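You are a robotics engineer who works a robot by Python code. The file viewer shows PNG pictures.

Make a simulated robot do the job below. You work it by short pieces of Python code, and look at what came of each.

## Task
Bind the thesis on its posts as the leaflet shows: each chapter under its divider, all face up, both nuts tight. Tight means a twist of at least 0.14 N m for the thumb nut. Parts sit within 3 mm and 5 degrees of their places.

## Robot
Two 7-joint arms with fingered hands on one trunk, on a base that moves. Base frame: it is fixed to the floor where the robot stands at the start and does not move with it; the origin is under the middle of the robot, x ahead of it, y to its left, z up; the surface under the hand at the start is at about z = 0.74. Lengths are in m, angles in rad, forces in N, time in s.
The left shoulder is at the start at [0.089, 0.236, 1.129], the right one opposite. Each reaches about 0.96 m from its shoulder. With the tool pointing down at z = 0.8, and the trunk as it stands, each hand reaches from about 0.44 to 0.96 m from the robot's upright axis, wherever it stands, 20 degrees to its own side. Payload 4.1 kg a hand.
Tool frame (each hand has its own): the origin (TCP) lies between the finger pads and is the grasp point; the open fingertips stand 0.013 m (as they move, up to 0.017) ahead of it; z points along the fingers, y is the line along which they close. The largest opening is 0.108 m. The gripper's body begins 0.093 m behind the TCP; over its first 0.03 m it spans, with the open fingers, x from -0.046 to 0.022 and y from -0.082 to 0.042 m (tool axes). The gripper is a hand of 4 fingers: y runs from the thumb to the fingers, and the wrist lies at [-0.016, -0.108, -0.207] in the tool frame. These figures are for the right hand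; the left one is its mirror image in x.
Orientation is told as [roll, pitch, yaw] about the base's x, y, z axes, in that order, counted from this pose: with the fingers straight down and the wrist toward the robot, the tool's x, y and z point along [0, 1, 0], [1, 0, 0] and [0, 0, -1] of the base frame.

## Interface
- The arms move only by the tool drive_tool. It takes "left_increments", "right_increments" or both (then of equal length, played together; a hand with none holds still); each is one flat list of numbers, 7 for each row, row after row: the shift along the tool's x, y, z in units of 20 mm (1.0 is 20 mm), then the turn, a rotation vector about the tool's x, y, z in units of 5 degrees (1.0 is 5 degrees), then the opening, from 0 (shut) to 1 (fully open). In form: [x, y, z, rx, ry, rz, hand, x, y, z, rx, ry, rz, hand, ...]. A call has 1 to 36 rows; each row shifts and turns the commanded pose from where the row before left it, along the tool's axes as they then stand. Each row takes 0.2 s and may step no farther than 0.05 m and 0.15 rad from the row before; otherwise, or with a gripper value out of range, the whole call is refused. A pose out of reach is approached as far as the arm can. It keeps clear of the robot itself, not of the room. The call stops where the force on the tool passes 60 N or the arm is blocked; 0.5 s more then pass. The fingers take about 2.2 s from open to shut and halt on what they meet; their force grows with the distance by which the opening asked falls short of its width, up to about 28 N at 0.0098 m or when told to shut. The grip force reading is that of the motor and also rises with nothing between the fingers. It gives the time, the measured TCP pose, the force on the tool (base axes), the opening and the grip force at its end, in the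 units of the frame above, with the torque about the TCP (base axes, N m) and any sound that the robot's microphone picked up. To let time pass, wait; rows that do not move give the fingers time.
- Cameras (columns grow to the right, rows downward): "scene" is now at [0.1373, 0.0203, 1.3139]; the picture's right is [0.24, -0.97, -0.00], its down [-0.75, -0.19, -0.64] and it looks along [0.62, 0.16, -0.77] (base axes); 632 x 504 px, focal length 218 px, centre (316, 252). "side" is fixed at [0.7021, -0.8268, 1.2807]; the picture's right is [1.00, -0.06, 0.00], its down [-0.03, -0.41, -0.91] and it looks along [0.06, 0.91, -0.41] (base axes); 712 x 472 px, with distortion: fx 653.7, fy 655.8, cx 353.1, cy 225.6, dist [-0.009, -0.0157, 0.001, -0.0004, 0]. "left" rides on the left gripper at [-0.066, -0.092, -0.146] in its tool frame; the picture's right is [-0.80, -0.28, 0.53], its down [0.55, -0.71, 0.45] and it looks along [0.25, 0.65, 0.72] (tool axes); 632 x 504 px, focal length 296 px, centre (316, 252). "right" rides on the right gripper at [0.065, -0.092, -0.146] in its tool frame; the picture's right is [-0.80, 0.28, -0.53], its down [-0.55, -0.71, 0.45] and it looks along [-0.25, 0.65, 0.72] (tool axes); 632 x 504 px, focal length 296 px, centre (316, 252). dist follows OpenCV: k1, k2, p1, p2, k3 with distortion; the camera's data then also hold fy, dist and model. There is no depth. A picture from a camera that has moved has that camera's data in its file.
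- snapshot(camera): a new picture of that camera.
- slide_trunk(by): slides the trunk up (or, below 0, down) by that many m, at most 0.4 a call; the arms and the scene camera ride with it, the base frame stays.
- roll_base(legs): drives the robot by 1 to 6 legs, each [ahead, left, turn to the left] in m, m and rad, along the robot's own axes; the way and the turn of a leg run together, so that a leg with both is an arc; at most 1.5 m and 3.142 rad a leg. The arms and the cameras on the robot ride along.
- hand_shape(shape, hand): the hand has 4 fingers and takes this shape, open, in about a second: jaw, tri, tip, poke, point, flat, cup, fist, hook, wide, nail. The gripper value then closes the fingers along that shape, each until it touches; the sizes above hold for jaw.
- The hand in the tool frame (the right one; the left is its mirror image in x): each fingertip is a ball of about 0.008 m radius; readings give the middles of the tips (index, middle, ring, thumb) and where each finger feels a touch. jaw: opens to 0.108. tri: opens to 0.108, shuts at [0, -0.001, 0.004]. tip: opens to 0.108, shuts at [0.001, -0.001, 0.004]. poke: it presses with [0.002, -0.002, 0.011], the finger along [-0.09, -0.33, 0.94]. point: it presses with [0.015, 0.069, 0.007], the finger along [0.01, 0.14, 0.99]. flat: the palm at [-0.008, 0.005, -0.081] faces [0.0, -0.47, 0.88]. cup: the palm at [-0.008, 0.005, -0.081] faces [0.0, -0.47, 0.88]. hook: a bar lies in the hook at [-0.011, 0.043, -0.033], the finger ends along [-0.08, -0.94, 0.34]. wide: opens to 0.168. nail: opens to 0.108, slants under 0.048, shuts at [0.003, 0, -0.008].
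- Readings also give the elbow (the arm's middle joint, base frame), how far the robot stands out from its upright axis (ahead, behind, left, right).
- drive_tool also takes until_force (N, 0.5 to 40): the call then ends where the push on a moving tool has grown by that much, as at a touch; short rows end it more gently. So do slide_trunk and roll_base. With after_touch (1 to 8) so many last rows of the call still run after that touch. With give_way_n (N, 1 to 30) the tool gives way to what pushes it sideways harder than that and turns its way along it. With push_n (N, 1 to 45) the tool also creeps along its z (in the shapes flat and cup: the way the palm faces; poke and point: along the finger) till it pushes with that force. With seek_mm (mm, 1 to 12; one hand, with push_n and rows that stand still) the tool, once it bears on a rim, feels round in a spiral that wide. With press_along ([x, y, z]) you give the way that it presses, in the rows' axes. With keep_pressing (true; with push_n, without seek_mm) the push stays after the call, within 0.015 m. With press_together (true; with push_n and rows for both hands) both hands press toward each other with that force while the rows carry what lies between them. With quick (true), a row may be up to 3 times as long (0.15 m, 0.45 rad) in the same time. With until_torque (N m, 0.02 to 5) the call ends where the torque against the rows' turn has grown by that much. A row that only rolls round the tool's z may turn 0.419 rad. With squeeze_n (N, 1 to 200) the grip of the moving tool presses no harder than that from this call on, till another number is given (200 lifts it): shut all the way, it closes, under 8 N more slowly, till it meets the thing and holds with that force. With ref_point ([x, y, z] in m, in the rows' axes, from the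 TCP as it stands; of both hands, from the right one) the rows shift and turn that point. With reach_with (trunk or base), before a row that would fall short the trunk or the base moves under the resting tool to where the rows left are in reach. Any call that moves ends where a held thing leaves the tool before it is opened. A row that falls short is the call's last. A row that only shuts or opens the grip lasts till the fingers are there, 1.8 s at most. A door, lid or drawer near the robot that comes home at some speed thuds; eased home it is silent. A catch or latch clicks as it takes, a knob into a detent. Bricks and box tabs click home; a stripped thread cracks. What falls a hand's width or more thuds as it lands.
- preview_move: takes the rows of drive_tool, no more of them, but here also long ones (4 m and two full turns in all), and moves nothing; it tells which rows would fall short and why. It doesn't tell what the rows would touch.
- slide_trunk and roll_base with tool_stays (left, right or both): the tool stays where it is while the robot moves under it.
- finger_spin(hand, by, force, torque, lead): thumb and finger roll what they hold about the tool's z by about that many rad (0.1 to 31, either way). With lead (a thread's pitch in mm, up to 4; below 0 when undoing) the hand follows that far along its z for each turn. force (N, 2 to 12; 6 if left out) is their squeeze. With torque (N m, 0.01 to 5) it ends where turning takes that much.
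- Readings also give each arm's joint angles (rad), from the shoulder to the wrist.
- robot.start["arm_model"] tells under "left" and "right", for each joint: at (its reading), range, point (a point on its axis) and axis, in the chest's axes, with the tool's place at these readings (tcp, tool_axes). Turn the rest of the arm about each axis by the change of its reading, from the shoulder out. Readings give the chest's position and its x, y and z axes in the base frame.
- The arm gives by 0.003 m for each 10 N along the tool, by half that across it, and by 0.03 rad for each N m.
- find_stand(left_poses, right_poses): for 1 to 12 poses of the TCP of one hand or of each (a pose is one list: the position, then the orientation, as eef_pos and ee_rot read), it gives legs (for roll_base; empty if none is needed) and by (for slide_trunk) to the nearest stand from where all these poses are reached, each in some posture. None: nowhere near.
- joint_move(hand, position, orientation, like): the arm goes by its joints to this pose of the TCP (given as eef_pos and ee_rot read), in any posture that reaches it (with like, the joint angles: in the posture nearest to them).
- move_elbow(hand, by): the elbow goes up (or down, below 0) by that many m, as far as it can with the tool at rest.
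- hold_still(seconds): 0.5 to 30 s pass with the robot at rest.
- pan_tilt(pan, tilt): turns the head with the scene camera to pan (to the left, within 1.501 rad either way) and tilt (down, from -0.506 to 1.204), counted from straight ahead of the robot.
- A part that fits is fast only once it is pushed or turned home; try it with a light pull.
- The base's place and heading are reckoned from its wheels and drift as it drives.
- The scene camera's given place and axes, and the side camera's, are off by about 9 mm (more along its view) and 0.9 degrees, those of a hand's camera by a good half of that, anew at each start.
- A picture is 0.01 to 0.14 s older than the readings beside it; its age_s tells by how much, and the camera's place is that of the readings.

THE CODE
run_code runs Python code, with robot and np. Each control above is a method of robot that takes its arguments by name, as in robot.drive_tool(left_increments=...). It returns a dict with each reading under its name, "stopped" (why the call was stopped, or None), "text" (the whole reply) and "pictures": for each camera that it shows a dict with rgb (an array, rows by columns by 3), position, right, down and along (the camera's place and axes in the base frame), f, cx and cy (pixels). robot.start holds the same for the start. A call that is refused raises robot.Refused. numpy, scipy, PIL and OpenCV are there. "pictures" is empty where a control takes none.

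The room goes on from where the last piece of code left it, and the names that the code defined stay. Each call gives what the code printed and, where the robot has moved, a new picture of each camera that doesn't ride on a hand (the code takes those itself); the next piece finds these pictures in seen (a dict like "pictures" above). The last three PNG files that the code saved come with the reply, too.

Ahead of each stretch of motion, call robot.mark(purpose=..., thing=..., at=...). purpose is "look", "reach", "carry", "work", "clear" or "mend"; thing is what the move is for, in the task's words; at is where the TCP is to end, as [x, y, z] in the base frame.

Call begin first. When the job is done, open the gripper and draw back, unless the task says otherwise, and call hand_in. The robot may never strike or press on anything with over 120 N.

Request:
begin()

```text
The code runs in /workdir/runs/start0.
time_s: 0.0
left_eef_pos: [0.6227, 0.242, 1.0566]
left_ee_rot: [0.0, 0.002, 0.0]
left_wrist_force: [0.3, 0.4, 0.3]
left_torque: [-0.02, 0.02, 0.01]
left_opening: 0.1074
left_grasp_force: 0.1
left_shape: jaw
left_fingertips: [[-0.0087, 0.0614, 0.0038], [0.0104, 0.0614, 0.0044], [0.0282, 0.0614, 0.0005], [0.0062, -0.0609, 0.0017]]
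left_joint angles: [1.035, 1.011, -0.52, 2.176, 1.047, -1.81, 1.079]
left_elbow: [0.3591, 0.5036, 1.0731]
right_eef_pos: [0.4934, -0.2688, 0.9622]
right_ee_rot: [0.0, 0.001, -0.001]
right_wrist_force: [0.0, 0.6, 0.2]
right_torque: [0.01, 0.0, 0.04]
right_opening: 0.1076
right_grasp_force: 0.1
right_shape: jaw
right_fingertips: [[0.0086, 0.0616, 0.004], [-0.0097, 0.062, 0.0031], [-0.0274, 0.0617, 0.0004], [-0.0063, -0.0604, 0.0021]]
right_joint angles: [0.815, 1.358, -0.461, 2.279, -1.979, 1.517, -2.121]
right_elbow: [0.2527, -0.5848, 1.1097]
trunk travel left (down, up): [-0.625, 0.315]
robot x, y, heading: [-0.001, 0.0013, -0.005]
stands out: [0.705, 0.289, 0.582, 0.66]
chest position: [0.0036, -0.0004, 1.1182]
chest axes: [[1.0, 0.0, -0.0037], [0.0, 1.0, 0.0003], [0.0037, -0.0003, 1.0]]
head pan, tilt: [0.248, 0.876]
at 0 s; pictures: scene, side
```

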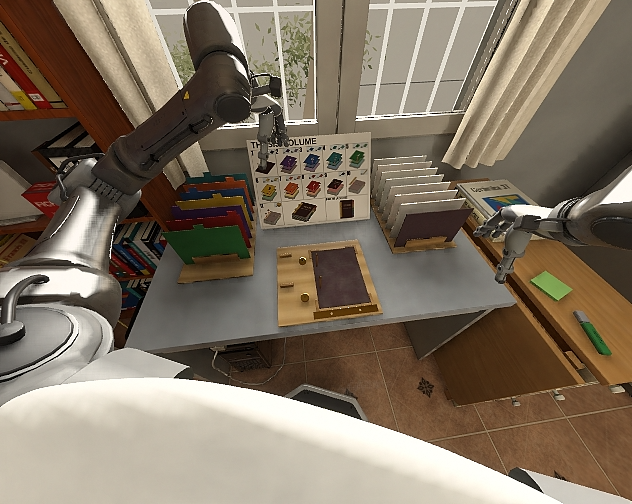

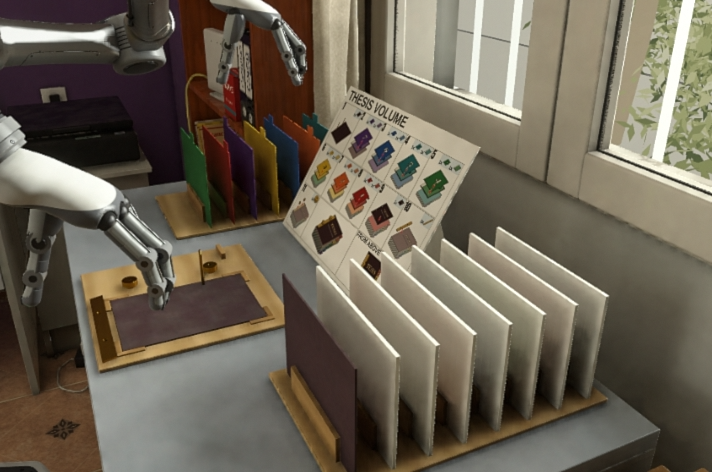

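```python
from PIL import Image
import cv2, os, json
print(os.getcwd())
for k,v in robot.start.items():
    if k not in ('pictures','text'): print(k, v)
P={}
for c in ['scene','side','left','right']:
    r=robot.snapshot(camera=c)
    p=r['pictures'][c]; P[c]=p
    print(c,{k:v for k,v in p.items() if k!='rgb'})
    Image.fromarray(p['rgb']).save(f'{c}0.png')
def crop(p,box,s,name):
    im=Image.fromarray(p['rgb'] if isinstance(p,dict) else p).crop(box)
    im=im.resize((int(im.width*s),int(im.height*s)),Image.LANCZOS); im.save(name)
crop(P['scene'],(150,120,480,340),4,'a.png')
crop(P['left'],(0,0,632,504),2,'b.png')
crop(P['right'],(0,0,632,504),2,'c.png')
```

```text
/workdir/runs/start0
stopped None
time_s 0.0
left_eef_pos [0.6227, 0.242, 1.0566]
left_ee_rot [0.0, 0.002, 0.0]
left_wrist_force [0.3, 0.4, 0.3]
left_torque [-0.02, 0.02, 0.01]
left_opening 0.1074
left_grasp_force 0.1
left_shape jaw
left_fingertips [[-0.0087, 0.0614, 0.0038], [0.0104, 0.0614, 0.0044], [0.0282, 0.0614, 0.0005], [0.0062, -0.0609, 0.0017]]
left_joint angles [1.035, 1.011, -0.52, 2.176, 1.047, -1.81, 1.079]
left_elbow [0.3591, 0.5036, 1.0731]
right_eef_pos [0.4934, -0.2688, 0.9622]
right_ee_rot [0.0, 0.001, -0.001]
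right_wrist_force [0.0, 0.6, 0.2]
right_torque [0.01, 0.0, 0.04]
right_opening 0.1076
right_grasp_force 0.1
right_shape jaw
right_fingertips [[0.0086, 0.0616, 0.004], [-0.0097, 0.062, 0.0031], [-0.0274, 0.0617, 0.0004], [-0.0063, -0.0604, 0.0021]]
right_joint angles [0.815, 1.358, -0.461, 2.279, -1.979, 1.517, -2.121]
right_elbow [0.2527, -0.5848, 1.1097]
trunk travel left (down, up) [-0.625, 0.315]
robot x, y, heading [-0.001, 0.0013, -0.005]
stands out [0.705, 0.289, 0.582, 0.66]
chest position [0.0036, -0.0004, 1.1182]
chest axes [[1.0, 0.0, -0.0037], [0.0, 1.0, 0.0003], [0.0037, -0.0003, 1.0]]
head pan, tilt [0.248, 0.876]
arm_model {'left': {'at': [1.03481, 1.01089, -0.51958, 2.17608, 1.04667, -1.80956, 1.07914], 'range': [[-1.15192, 2.96706], [-0.40143, 2.56563], [-2.56563, 2.56563], [0.03491, 2.51327], [-2.86234, 2.86234], [-2.00713, 2.00713], [-3.00197, 3.00197]], 'point': [[0.0659, 0.166, 0.0005], [0.0845, 0.2365, 0.0107], [0.1594, 0.3212, -0.0094], [0.3569, 0.5022, -0.0421], [0.4101, 0.4213, 0.0107], [0.5054, 0.2599, 0.1503], [0.5388, 0.2598, 0.1066]], 'axis': [[0.0011, -0.9554, -0.2952], [0.5076, -0.2538, 0.8234], [-0.6522, -0.7376, 0.1747], [0.2367, -0.4171, -0.8775], [-0.2211, 0.8563, -0.4667], [-0.7006, -0.4724, -0.5348], [-0.6069, 0.0002, 0.7948]], 'slides': [False, False, False, False, False, False, False], 'tcp': [0.615, 0.2436, -0.056], 'tool_axes': [[-0.0001, 1.0, -0.0003], [1.0, 0.0001, 0.0064], [0.0064, -0.0003, -1.0]]}, 'right': {'at': [0.81472, 1.35856, -0.46077, 2.28027, -1.97885, 1.51721, -2.12092], 'range': [[-1.15192, 2.96706], [-0.40143, 2.56563], [-2.56563, 2.56563], [0.03491, 2.51327], [-2.86234, 2.86234], [-2.00713, 2.00713], [-3.00197, 3.00197]], 'point': [[0.0659, -0.1653, 0.0006], [0.0817, -0.2369, 0.0072], [0.1226, -0.3439, 0.0001], [0.2465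, -0.5836, -0.0068], [0.3207, -0.5093, 0.0269], [0.3768, -0.2841, 0.0546], [0.4102, -0.2841, 0.0109]], 'axis': [[-0.0011, -0.9552, 0.2958], [-0.6835, -0.2152, -0.6975], [0.3569, -0.9321, -0.062], [-0.2666, -0.1653, 0.9495], [0.4468, 0.8517, 0.2737], [-0.678, 0.522, -0.5175], [0.6067, 0.0001, -0.7949]], 'slides': [False, False, False, False, False, False, False], 'tcp': [0.4863, -0.2679, -0.1517], 'tool_axes': [[-0.0007, 1.0, -0.0005], [1.0, 0.0007, 0.0062], [0.0062, -0.0005, -1.0]]}}
scene {'position': array([0.1373, 0.0203, 1.3139]), 'right': array([ 0.2445, -0.9696, -0.0012]), 'down': array([-0.7475, -0.1877, -0.6373]), 'along': array([ 0.6177,  0.1567, -0.7707]), 'f': 217.6, 'cx': 316.0, 'cy': 252.0, 'age_s': 0.042}
side {'position': array([ 0.7021, -0.8268,  1.2807]), 'right': array([ 0.9979, -0.0648,  0.    ]), 'down': array([-0.0264, -0.4066, -0.9132]), 'along': array([ 0.0592,  0.9113, -0.4075]), 'f': 653.7, 'cx': 353.1, 'cy': 225.6, 'fy': 655.8, 'dist': array([-0.009 , -0.0157,  0.001 , -0.0004,  0.    ]), 'model': 'radial', 'age_s': 0.076}
left {'position': array([0.5323, 0.1759, 1.204 ]), 'right': array([-0.2832, -0.7982, -0.5316]), 'down': array([-0.7058,  0.5488, -0.4479]), 'along': array([ 0.6493,  0.2485, -0.7188]), 'f': 295.6, 'cx': 316.0, 'cy': 252.0, 'age_s': 0.041}
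right {'position': array([ 0.4011, -0.2028,  1.1074]), 'right': array([ 0.2857, -0.7978,  0.5309]), 'down': array([-0.7053, -0.5501, -0.4471]), 'along': array([ 0.6487, -0.2468, -0.7199]), 'f': 295.6, 'cx': 316.0, 'cy': 252.0, 'age_s': 0.037}
at 0 s; pictures: a.png, b.png, c.png
```

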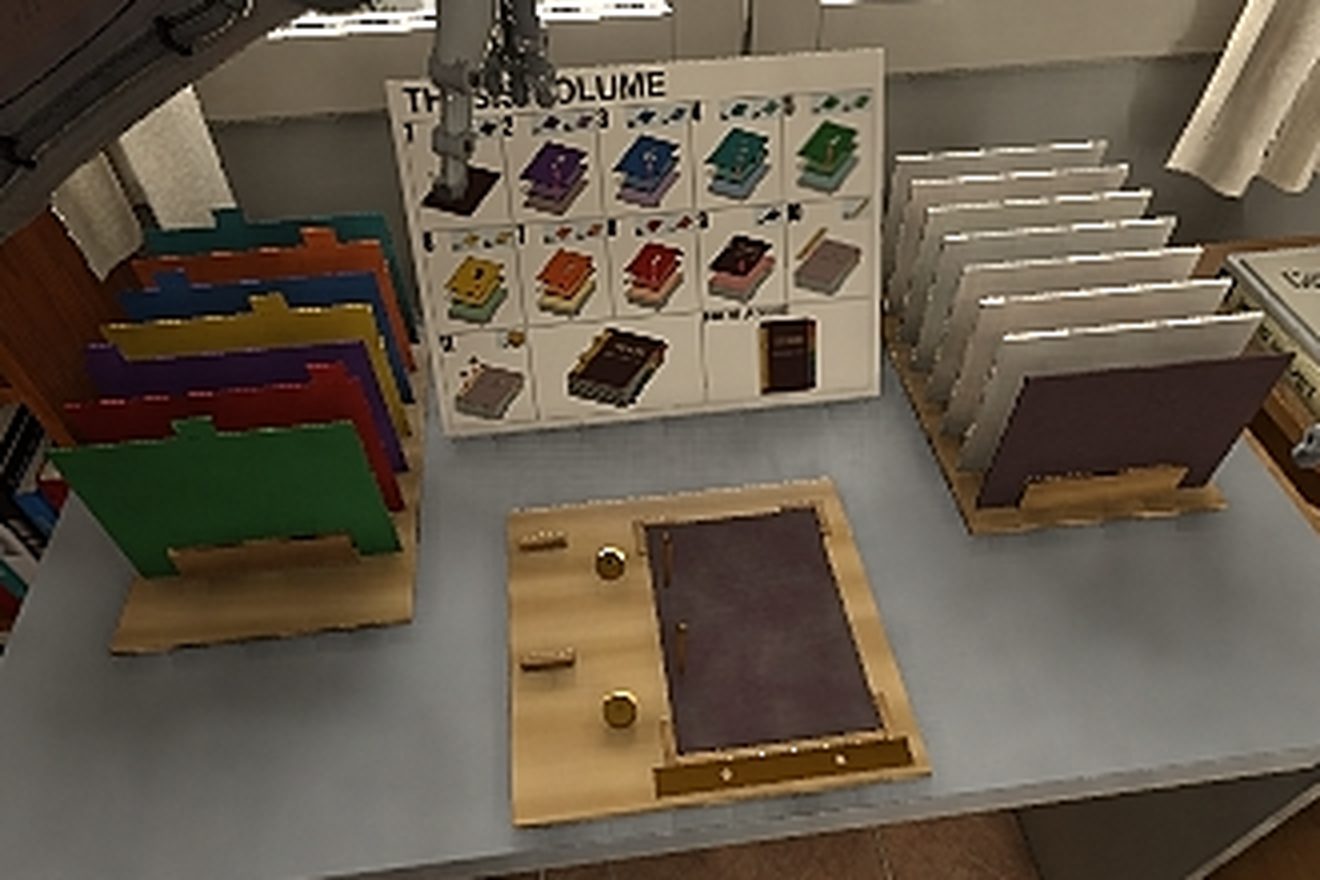

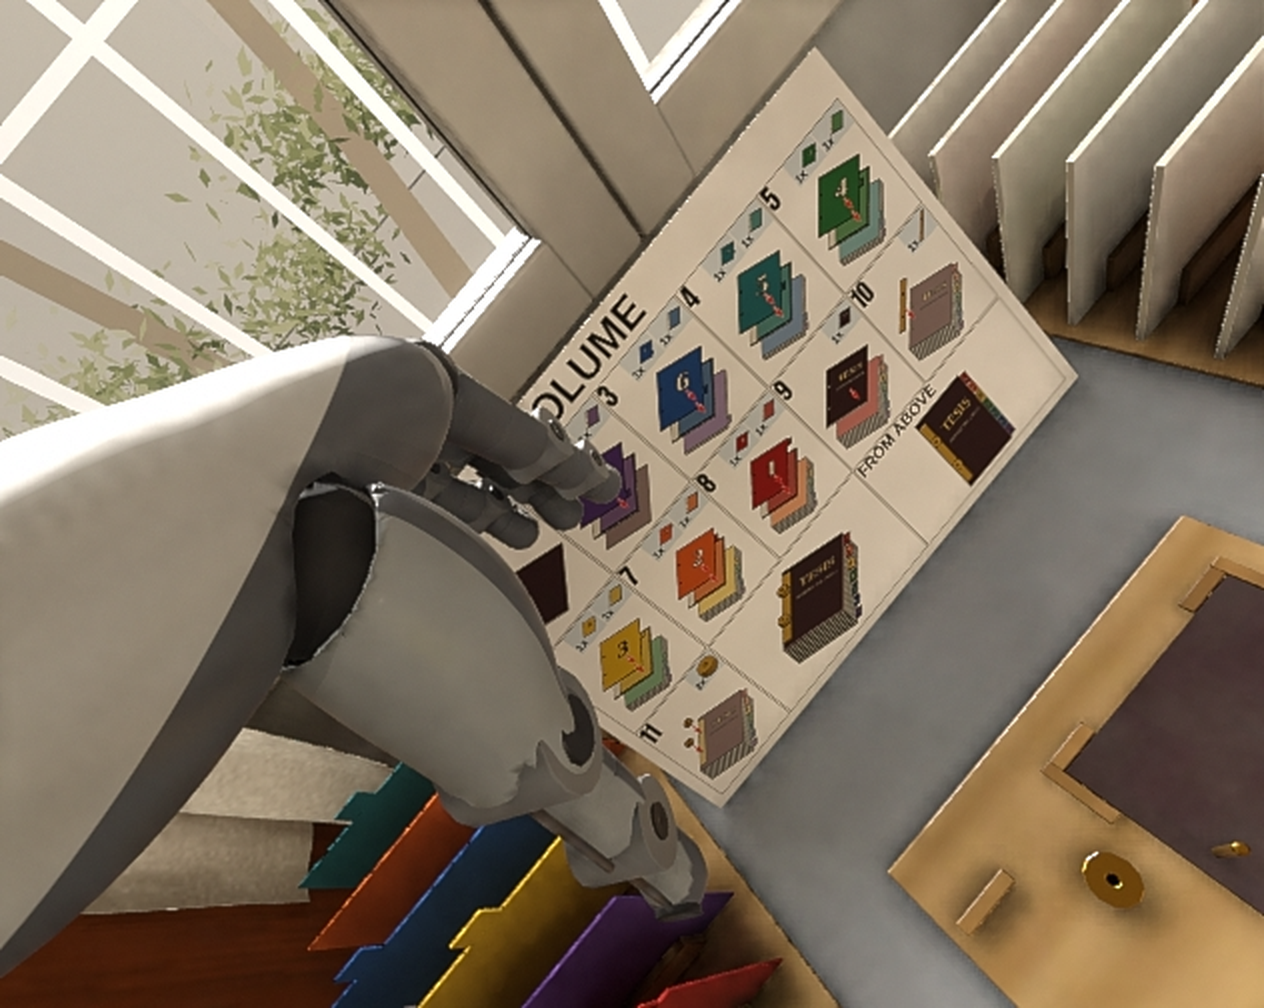

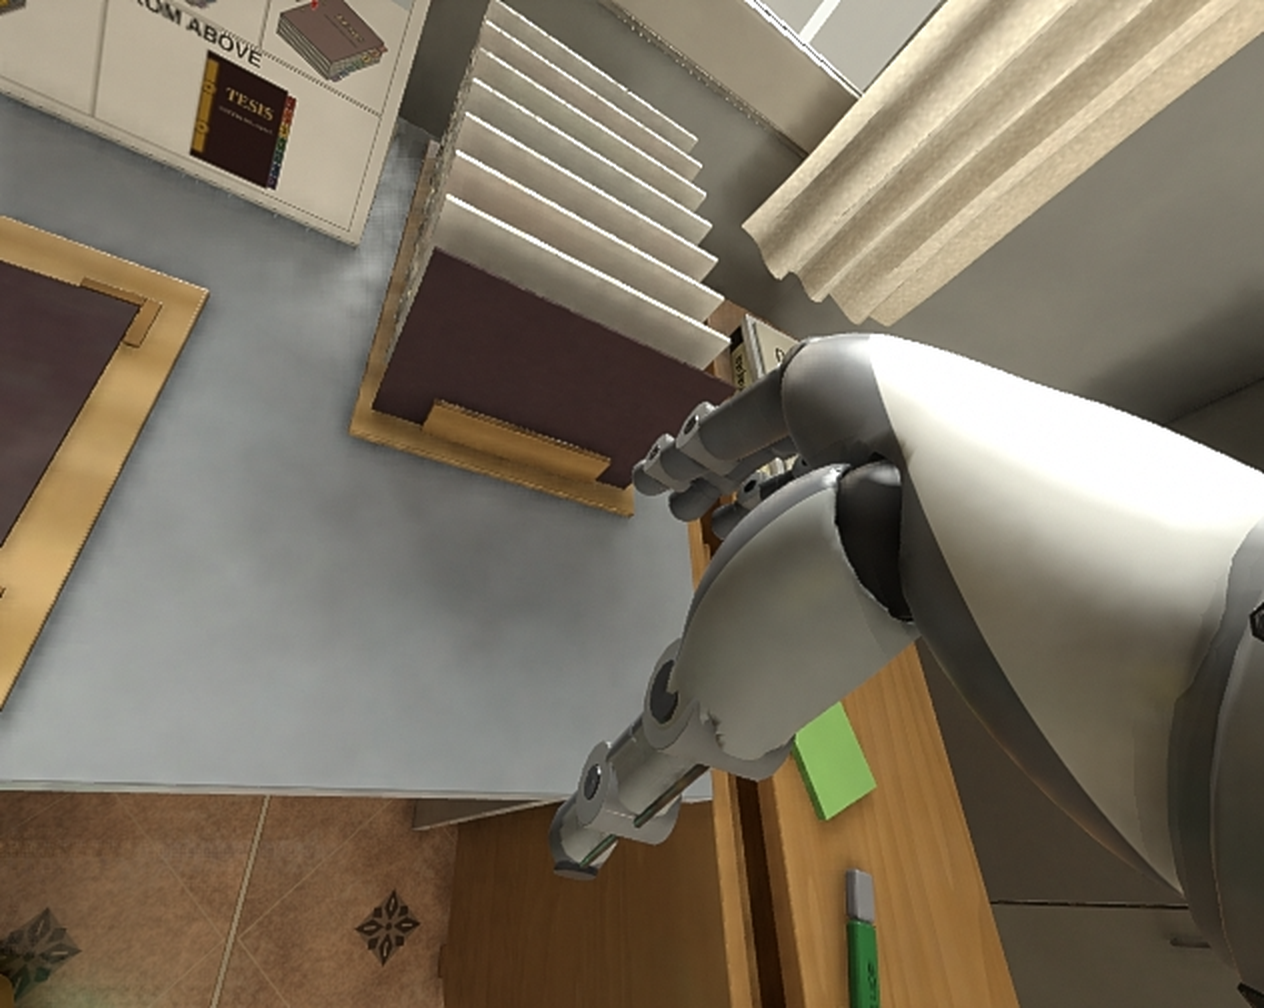

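```python
def avg(c,n=8):
    ims=[]
    for i in range(n):
        p=robot.snapshot(camera=c)['pictures'][c]; ims.append(p['rgb'].astype(np.float32))
    p=dict(p); p['rgb']=np.clip(np.mean(ims,0)+.5,0,255).astype(np.uint8); p['std']=np.std(ims,0).mean(); return p
for c in ['scene','side','left','right']:
    P[c]=avg(c,6); print(c,P[c]['std'])
def warp(p,src,size,name):
    H=cv2.getPerspectiveTransform(np.float32(src),np.float32([[0,0],[size[0],0],[size[0],size[1]],[0,size[1]]]))
    o=cv2.warpPerspective(p['rgb'],H,size,flags=cv2.INTER_CUBIC); Image.fromarray(o).save(name)
warp(P['left'],[(170,330),(407,23),(540,188),(362,403)],(1500,1150),'a.png')
crop(P['side'],(270,70,500,300),6,'b.png')
crop(P['side'],(60,220,300,390),6,'c.png')
```

```text
scene 0.6508051
side 0.6713256
left 3.5484498
right 2.9749227
at 0 s; pictures: a.png, b.png, c.png
```

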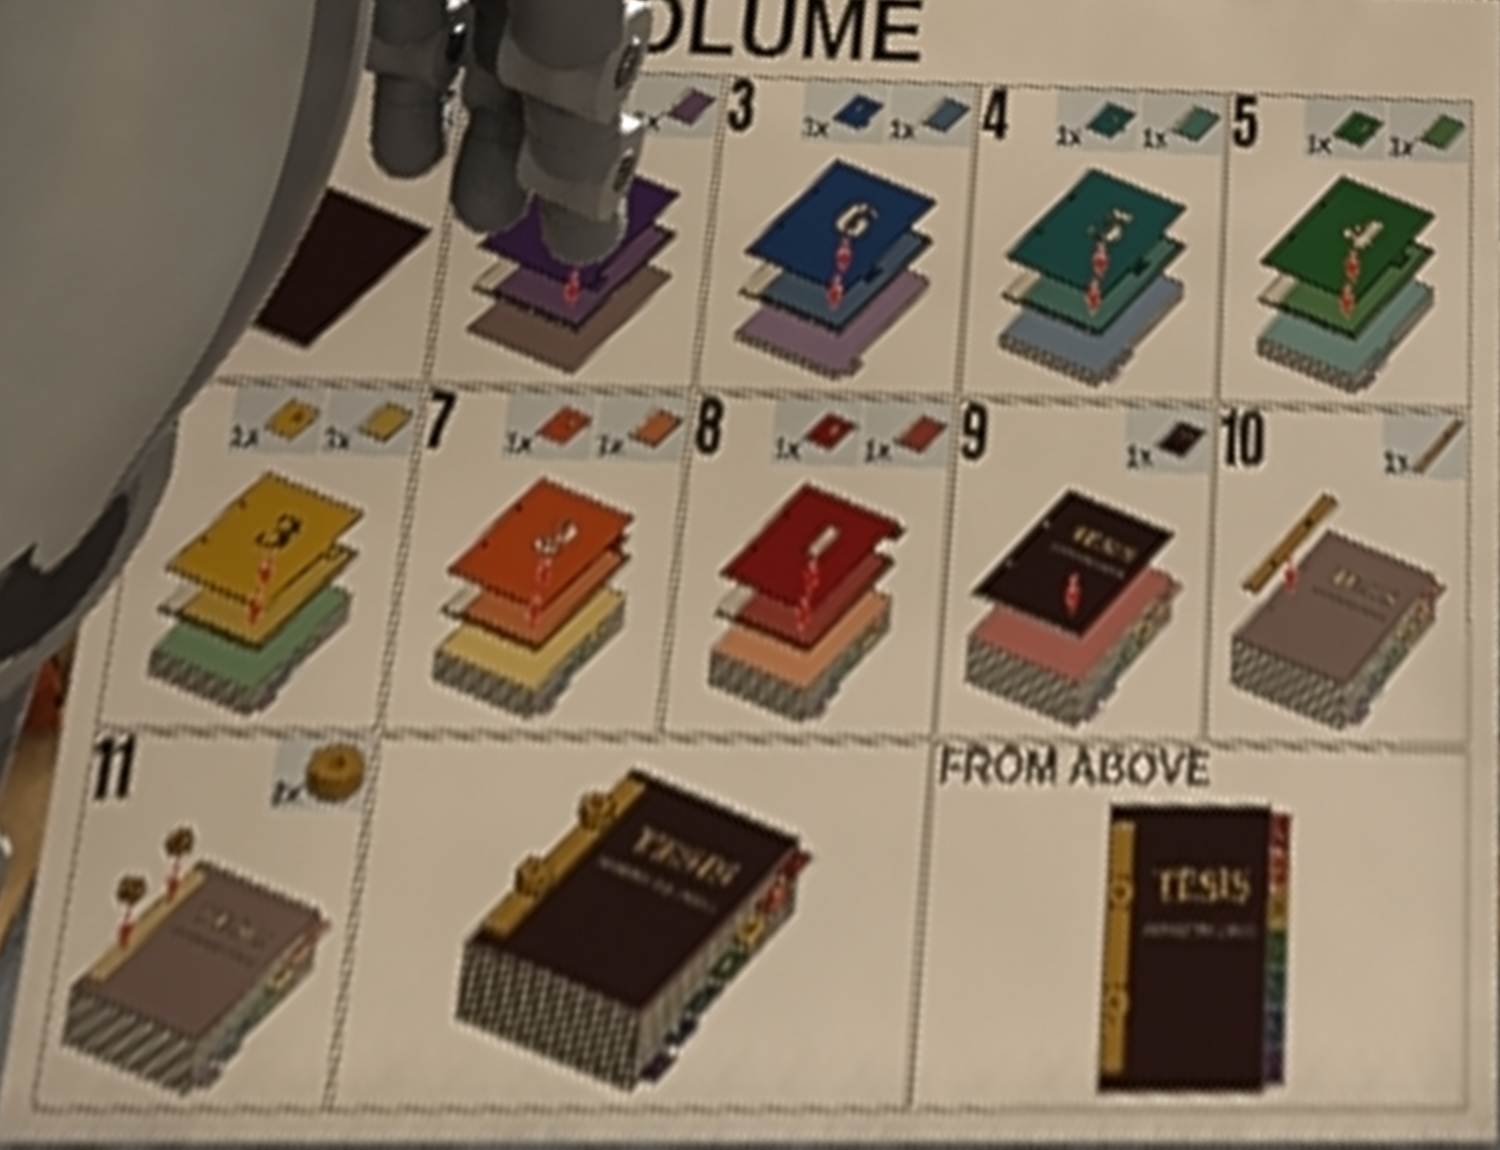

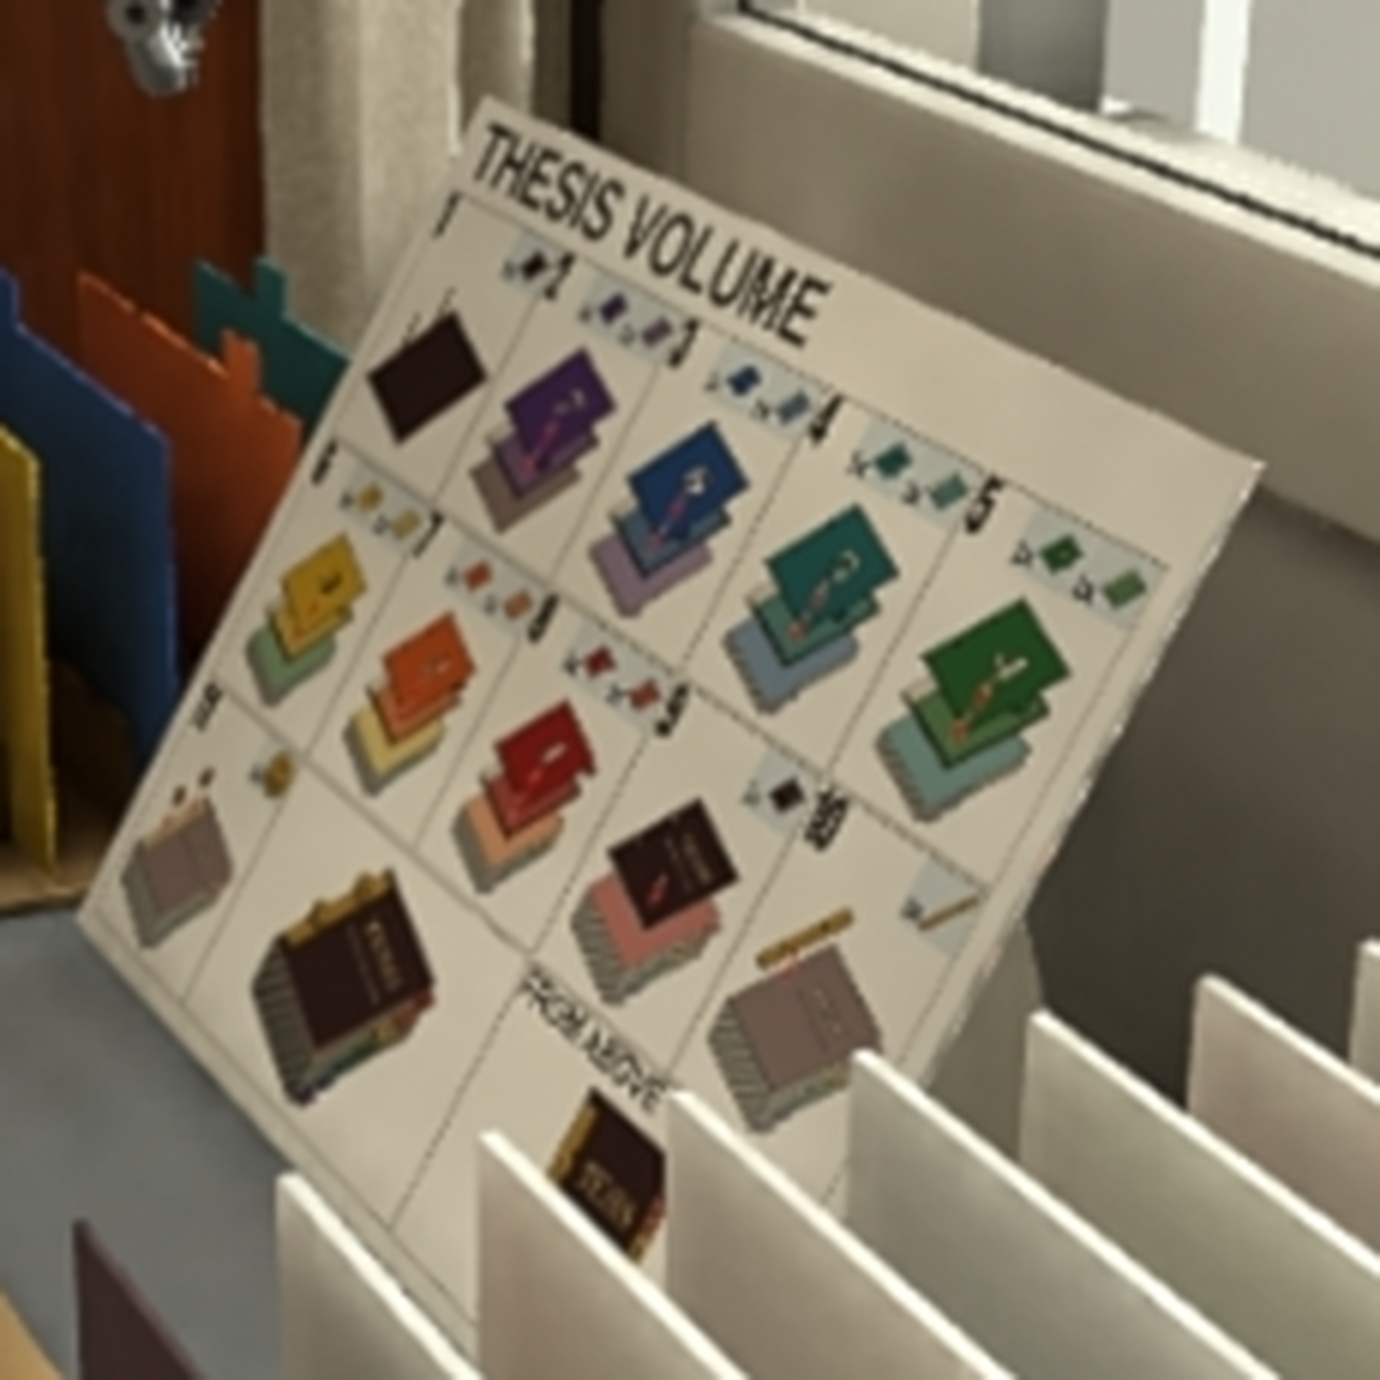

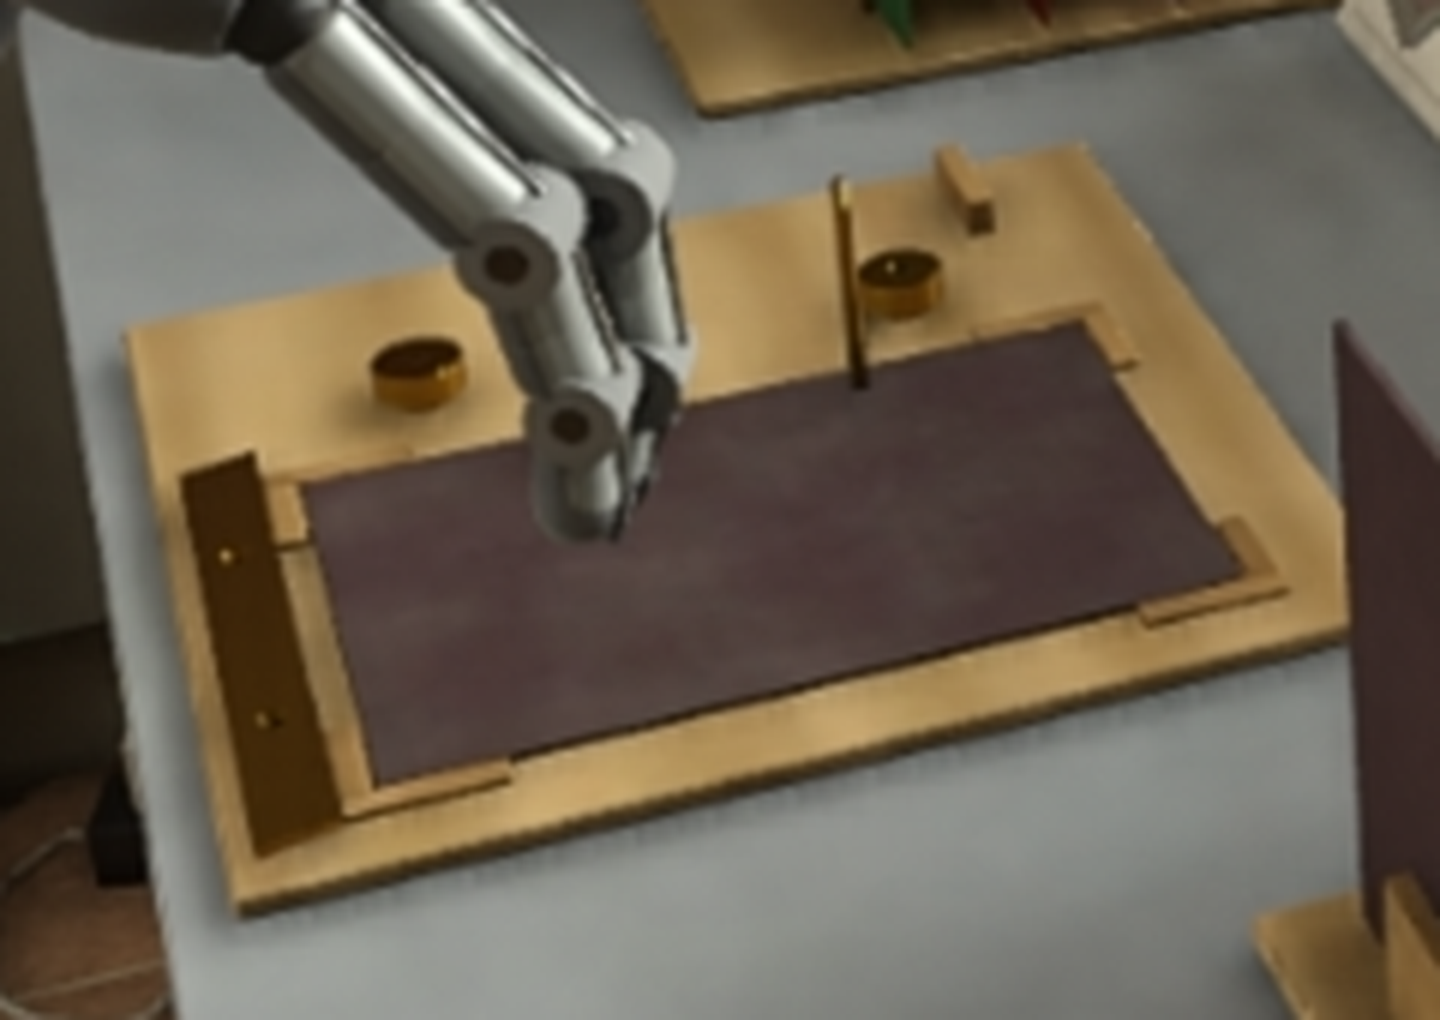

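```python
from scipy.spatial.transform import Rotation as Rot
from PIL import ImageDraw
def camR(p): return np.array([p['right'],p['down'],p['along']],float).T
def proj(p,X):
    X=np.atleast_2d(np.array(X,float)); c=(X-p['position'])@camR(p)
    x=c[:,0]/c[:,2]; y=c[:,1]/c[:,2]
    if 'dist' in p:
        k1,k2,p1,p2,k3=p['dist']; r2=x*x+y*y; d=1+k1*r2+k2*r2**2+k3*r2**3
        x,y=x*d+2*p1*x*y+p2*(r2+2*x*x), y*d+p1*(r2+2*y*y)+2*p2*x*y
    return np.stack([p['cx']+p['f']*x,p['cy']+p.get('fy',p['f'])*y],1)
def ray(p,uv):
    x=(uv[0]-p['cx'])/p['f']; y=(uv[1]-p['cy'])/p.get('fy',p['f'])
    if 'dist' in p:
        x,y=cv2.undistortPoints(np.array([[[x,y]]],float),np.eye(3),np.array(p['dist'],float))[0,0]
    d=camR(p)@np.array([x,y,1.]); return d/np.linalg.norm(d)
def onz(p,uv,z):
    d=ray(p,uv); return p['position']+d*(z-p['position'][2])/d[2]
def tri(obs):
    A=np.zeros((3,3)); b=np.zeros(3)
    for p,uv in obs:
        d=ray(p,uv); M=np.eye(3)-np.outer(d,d); A+=M; b+=M@p['position']
    X=np.linalg.solve(A,b)
    return X,[np.round(proj(p,X)[0]-uv,1) for p,uv in obs]
def gcrop(p,box,s,name,step=10,pts=None,gamma=1.0,lines=None):
    a=p['rgb'] if isinstance(p,dict) else p
    if gamma!=1: a=(255*(a/255.)**gamma).astype(np.uint8)
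    im=Image.fromarray(a).crop(box)
    im=im.resize((int(im.width*s),int(im.height*s)),Image.BICUBIC); d=ImageDraw.Draw(im)
    for x in range((box[0]//step+1)*step,box[2],step):
        d.line([((x-box[0])*s,0),((x-box[0])*s,8)],fill=(0,255,255)); d.text(((x-box[0])*s+2,8),str(x),fill=(0,255,255))
    for y in range((box[1]//step+1)*step,box[3],step):
        d.line([(0,(y-box[1])*s),(8,(y-box[1])*s)],fill=(0,255,255)); d.text((10,(y-box[1])*s-5),str(y),fill=(0,255,255))
    if pts is not None:
        for u,v in pts:
            x=(u-box[0])*s; y=(v-box[1])*s; d.ellipse([x-2,y-2,x+2,y+2],outline=(0,255,0))
    if lines is not None:
        for L in lines:
            d.line([((u-box[0])*s,(v-box[1])*s) for u,v in L],fill=(0,255,0))
    if name: im.save(name)
    return im
np.set_printoptions(precision=4,suppress=True,linewidth=160)
gcrop(P['side'],(260,215,620,472),4,'a.png',20)
gcrop(P['side'],(145,100,345,250),7,'b.png')
gcrop(P['scene'],(265,230,395,335),11,'c.png')
```

```text
at 0 s; pictures: a.png, b.png, c.png
```

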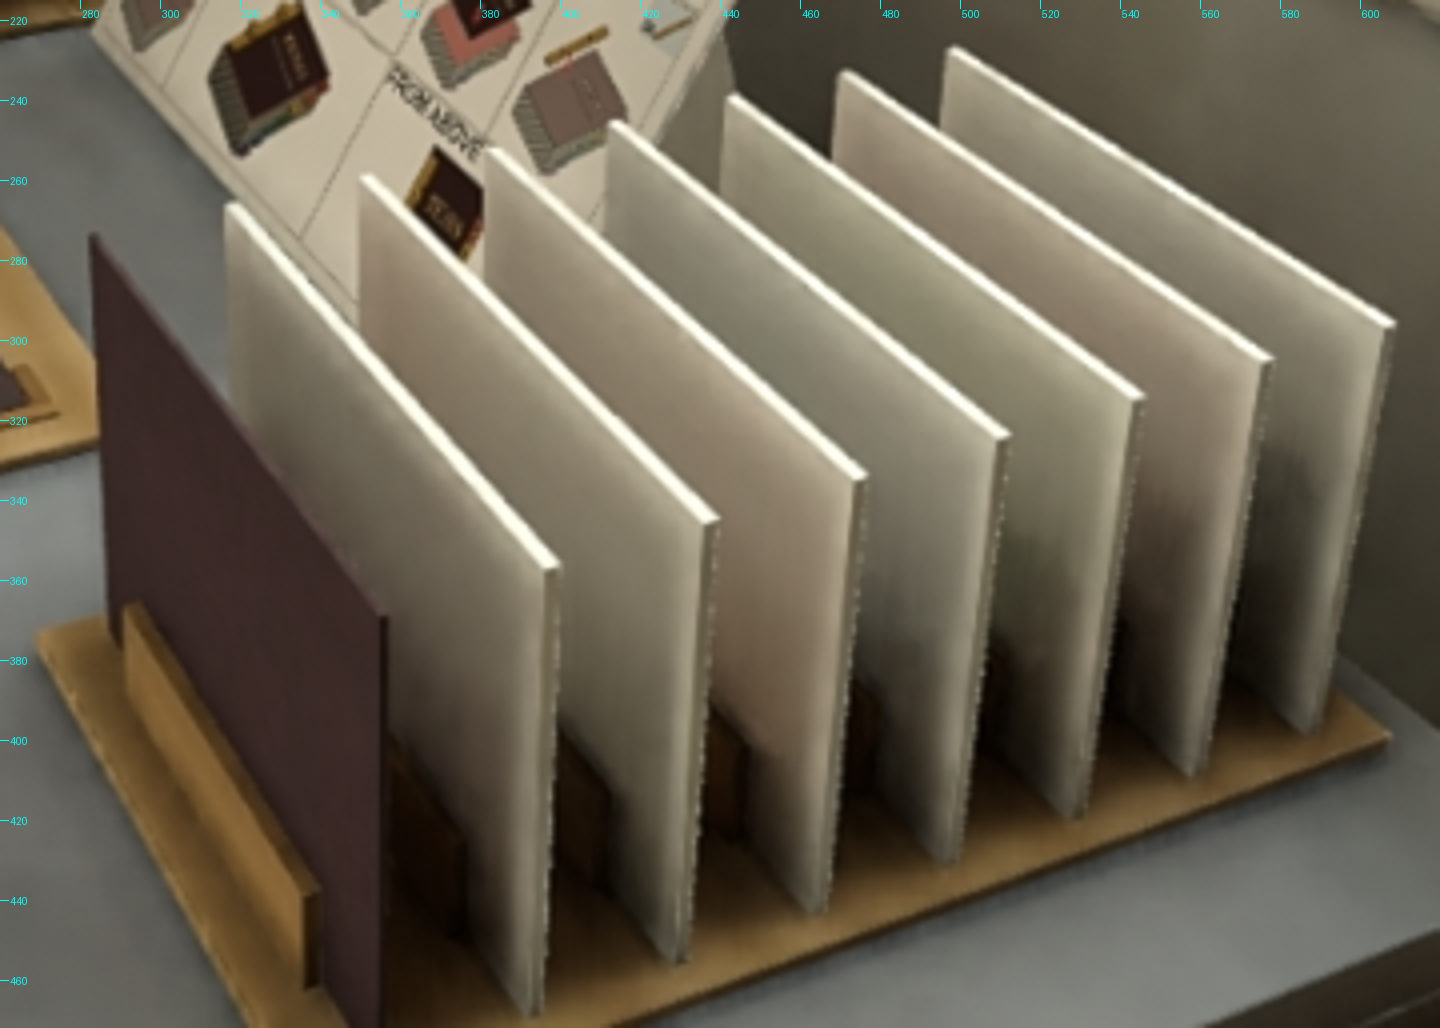

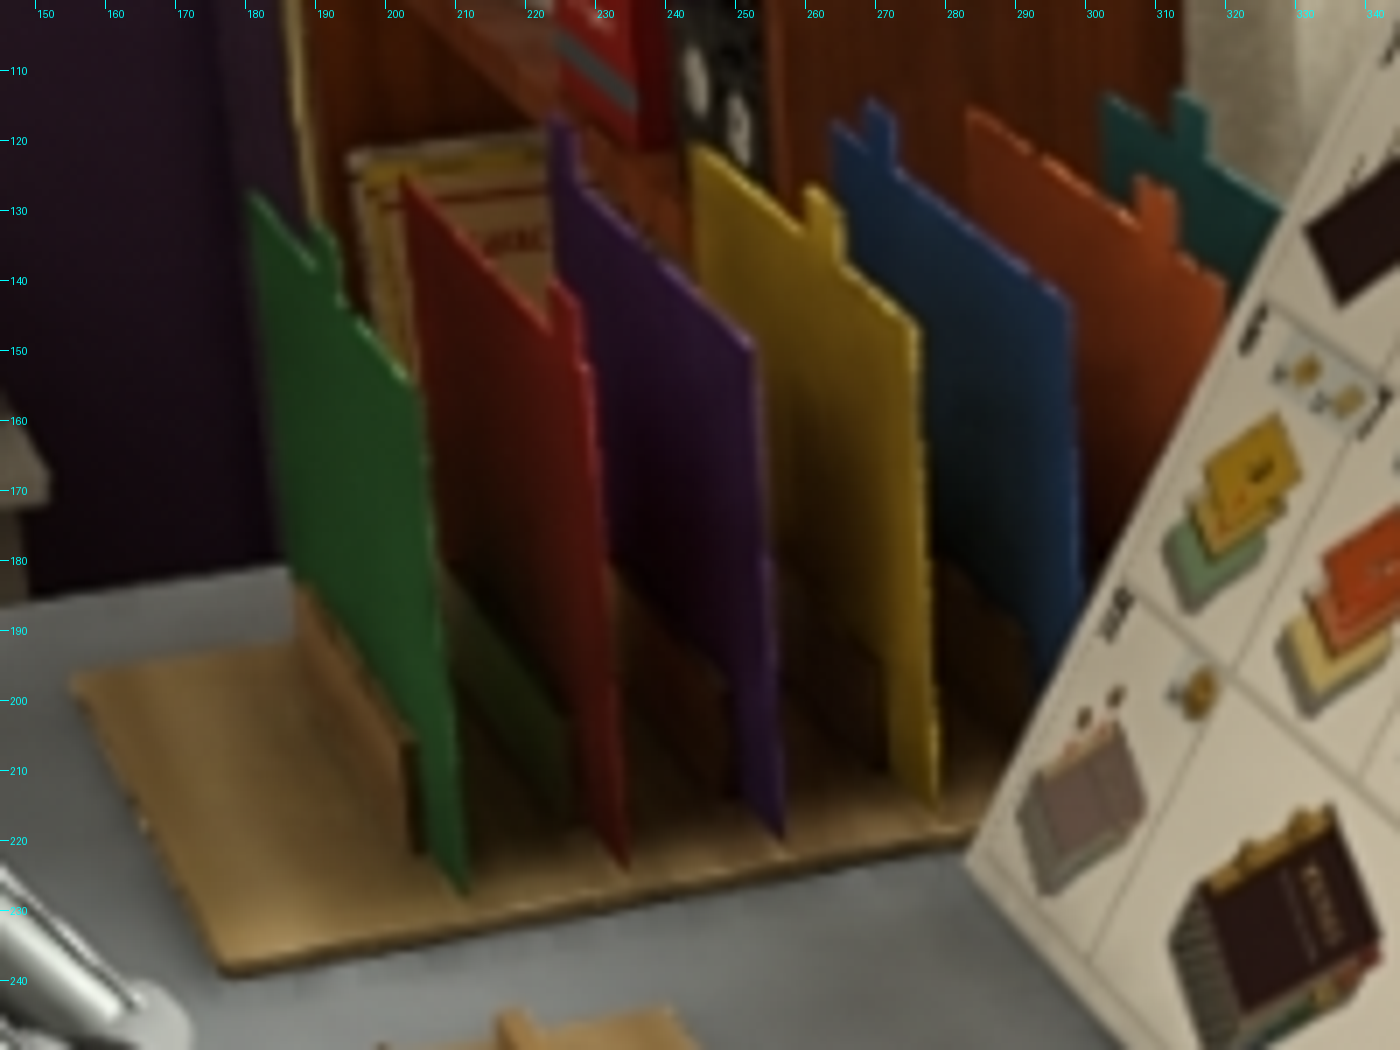

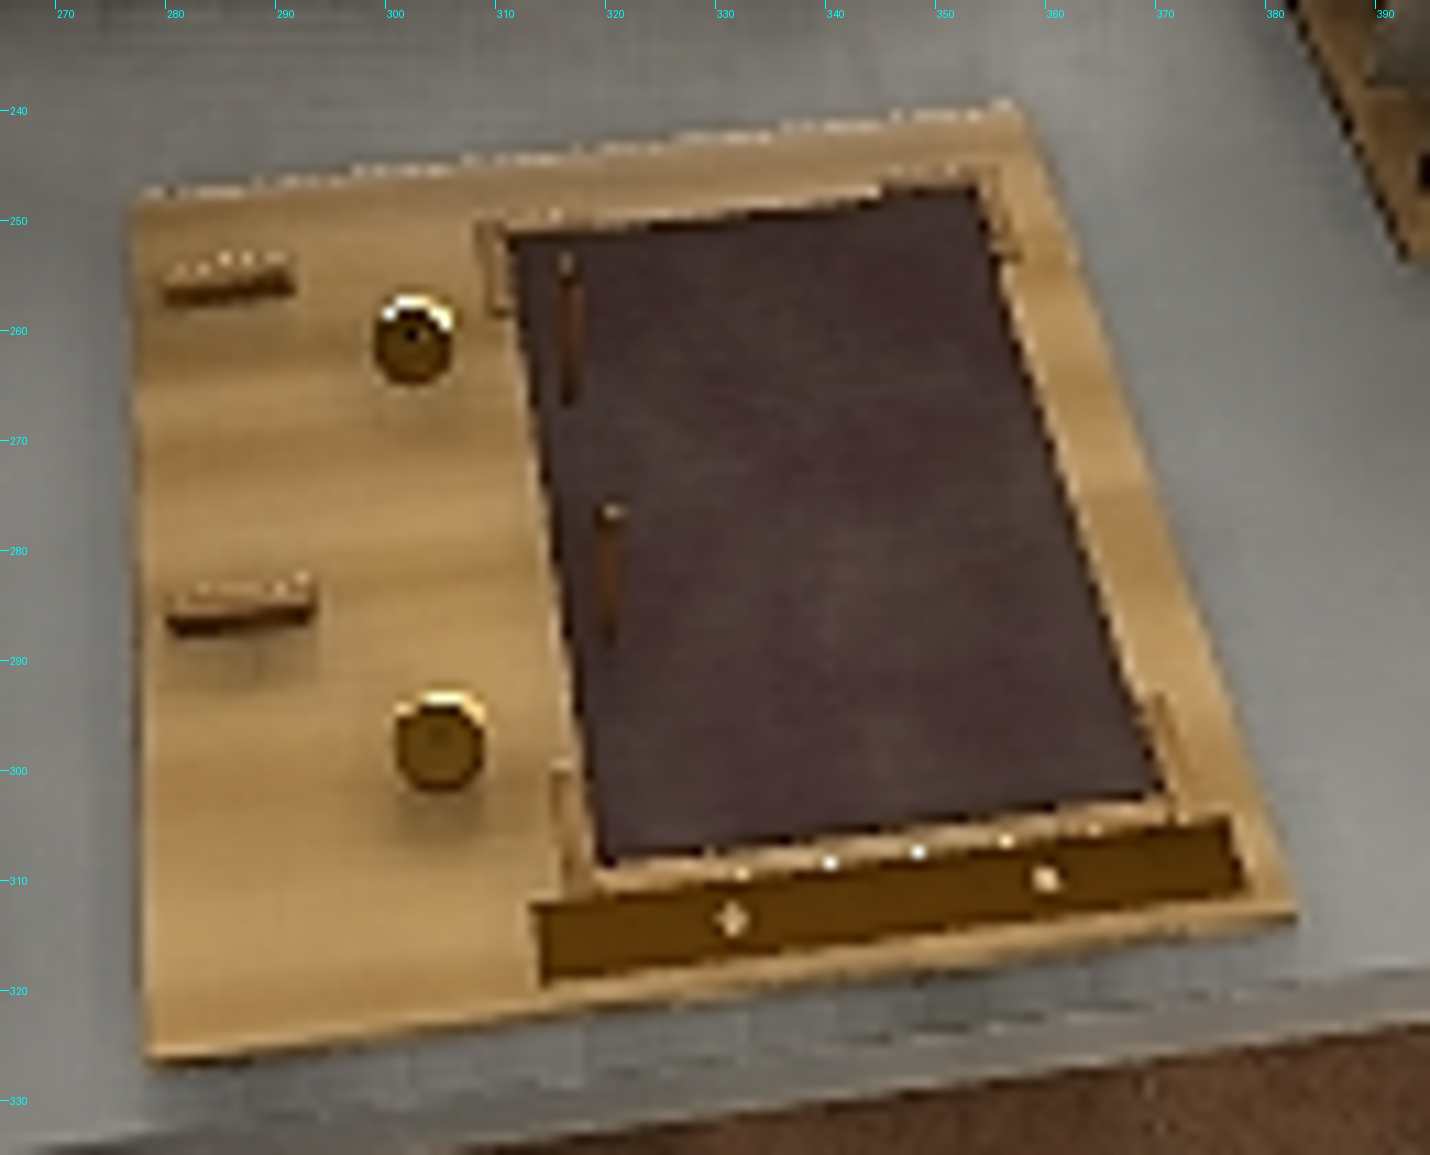

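```python
gcrop(P['left'],(430,240,632,504),5,'a.png')
gcrop(P['left'],(420,0,632,210),6,'b.png')
gcrop(P['right'],(0,0,400,380),3.5,'c.png',20)
```

```text
at 0 s; pictures: a.png, b.png, c.png
```

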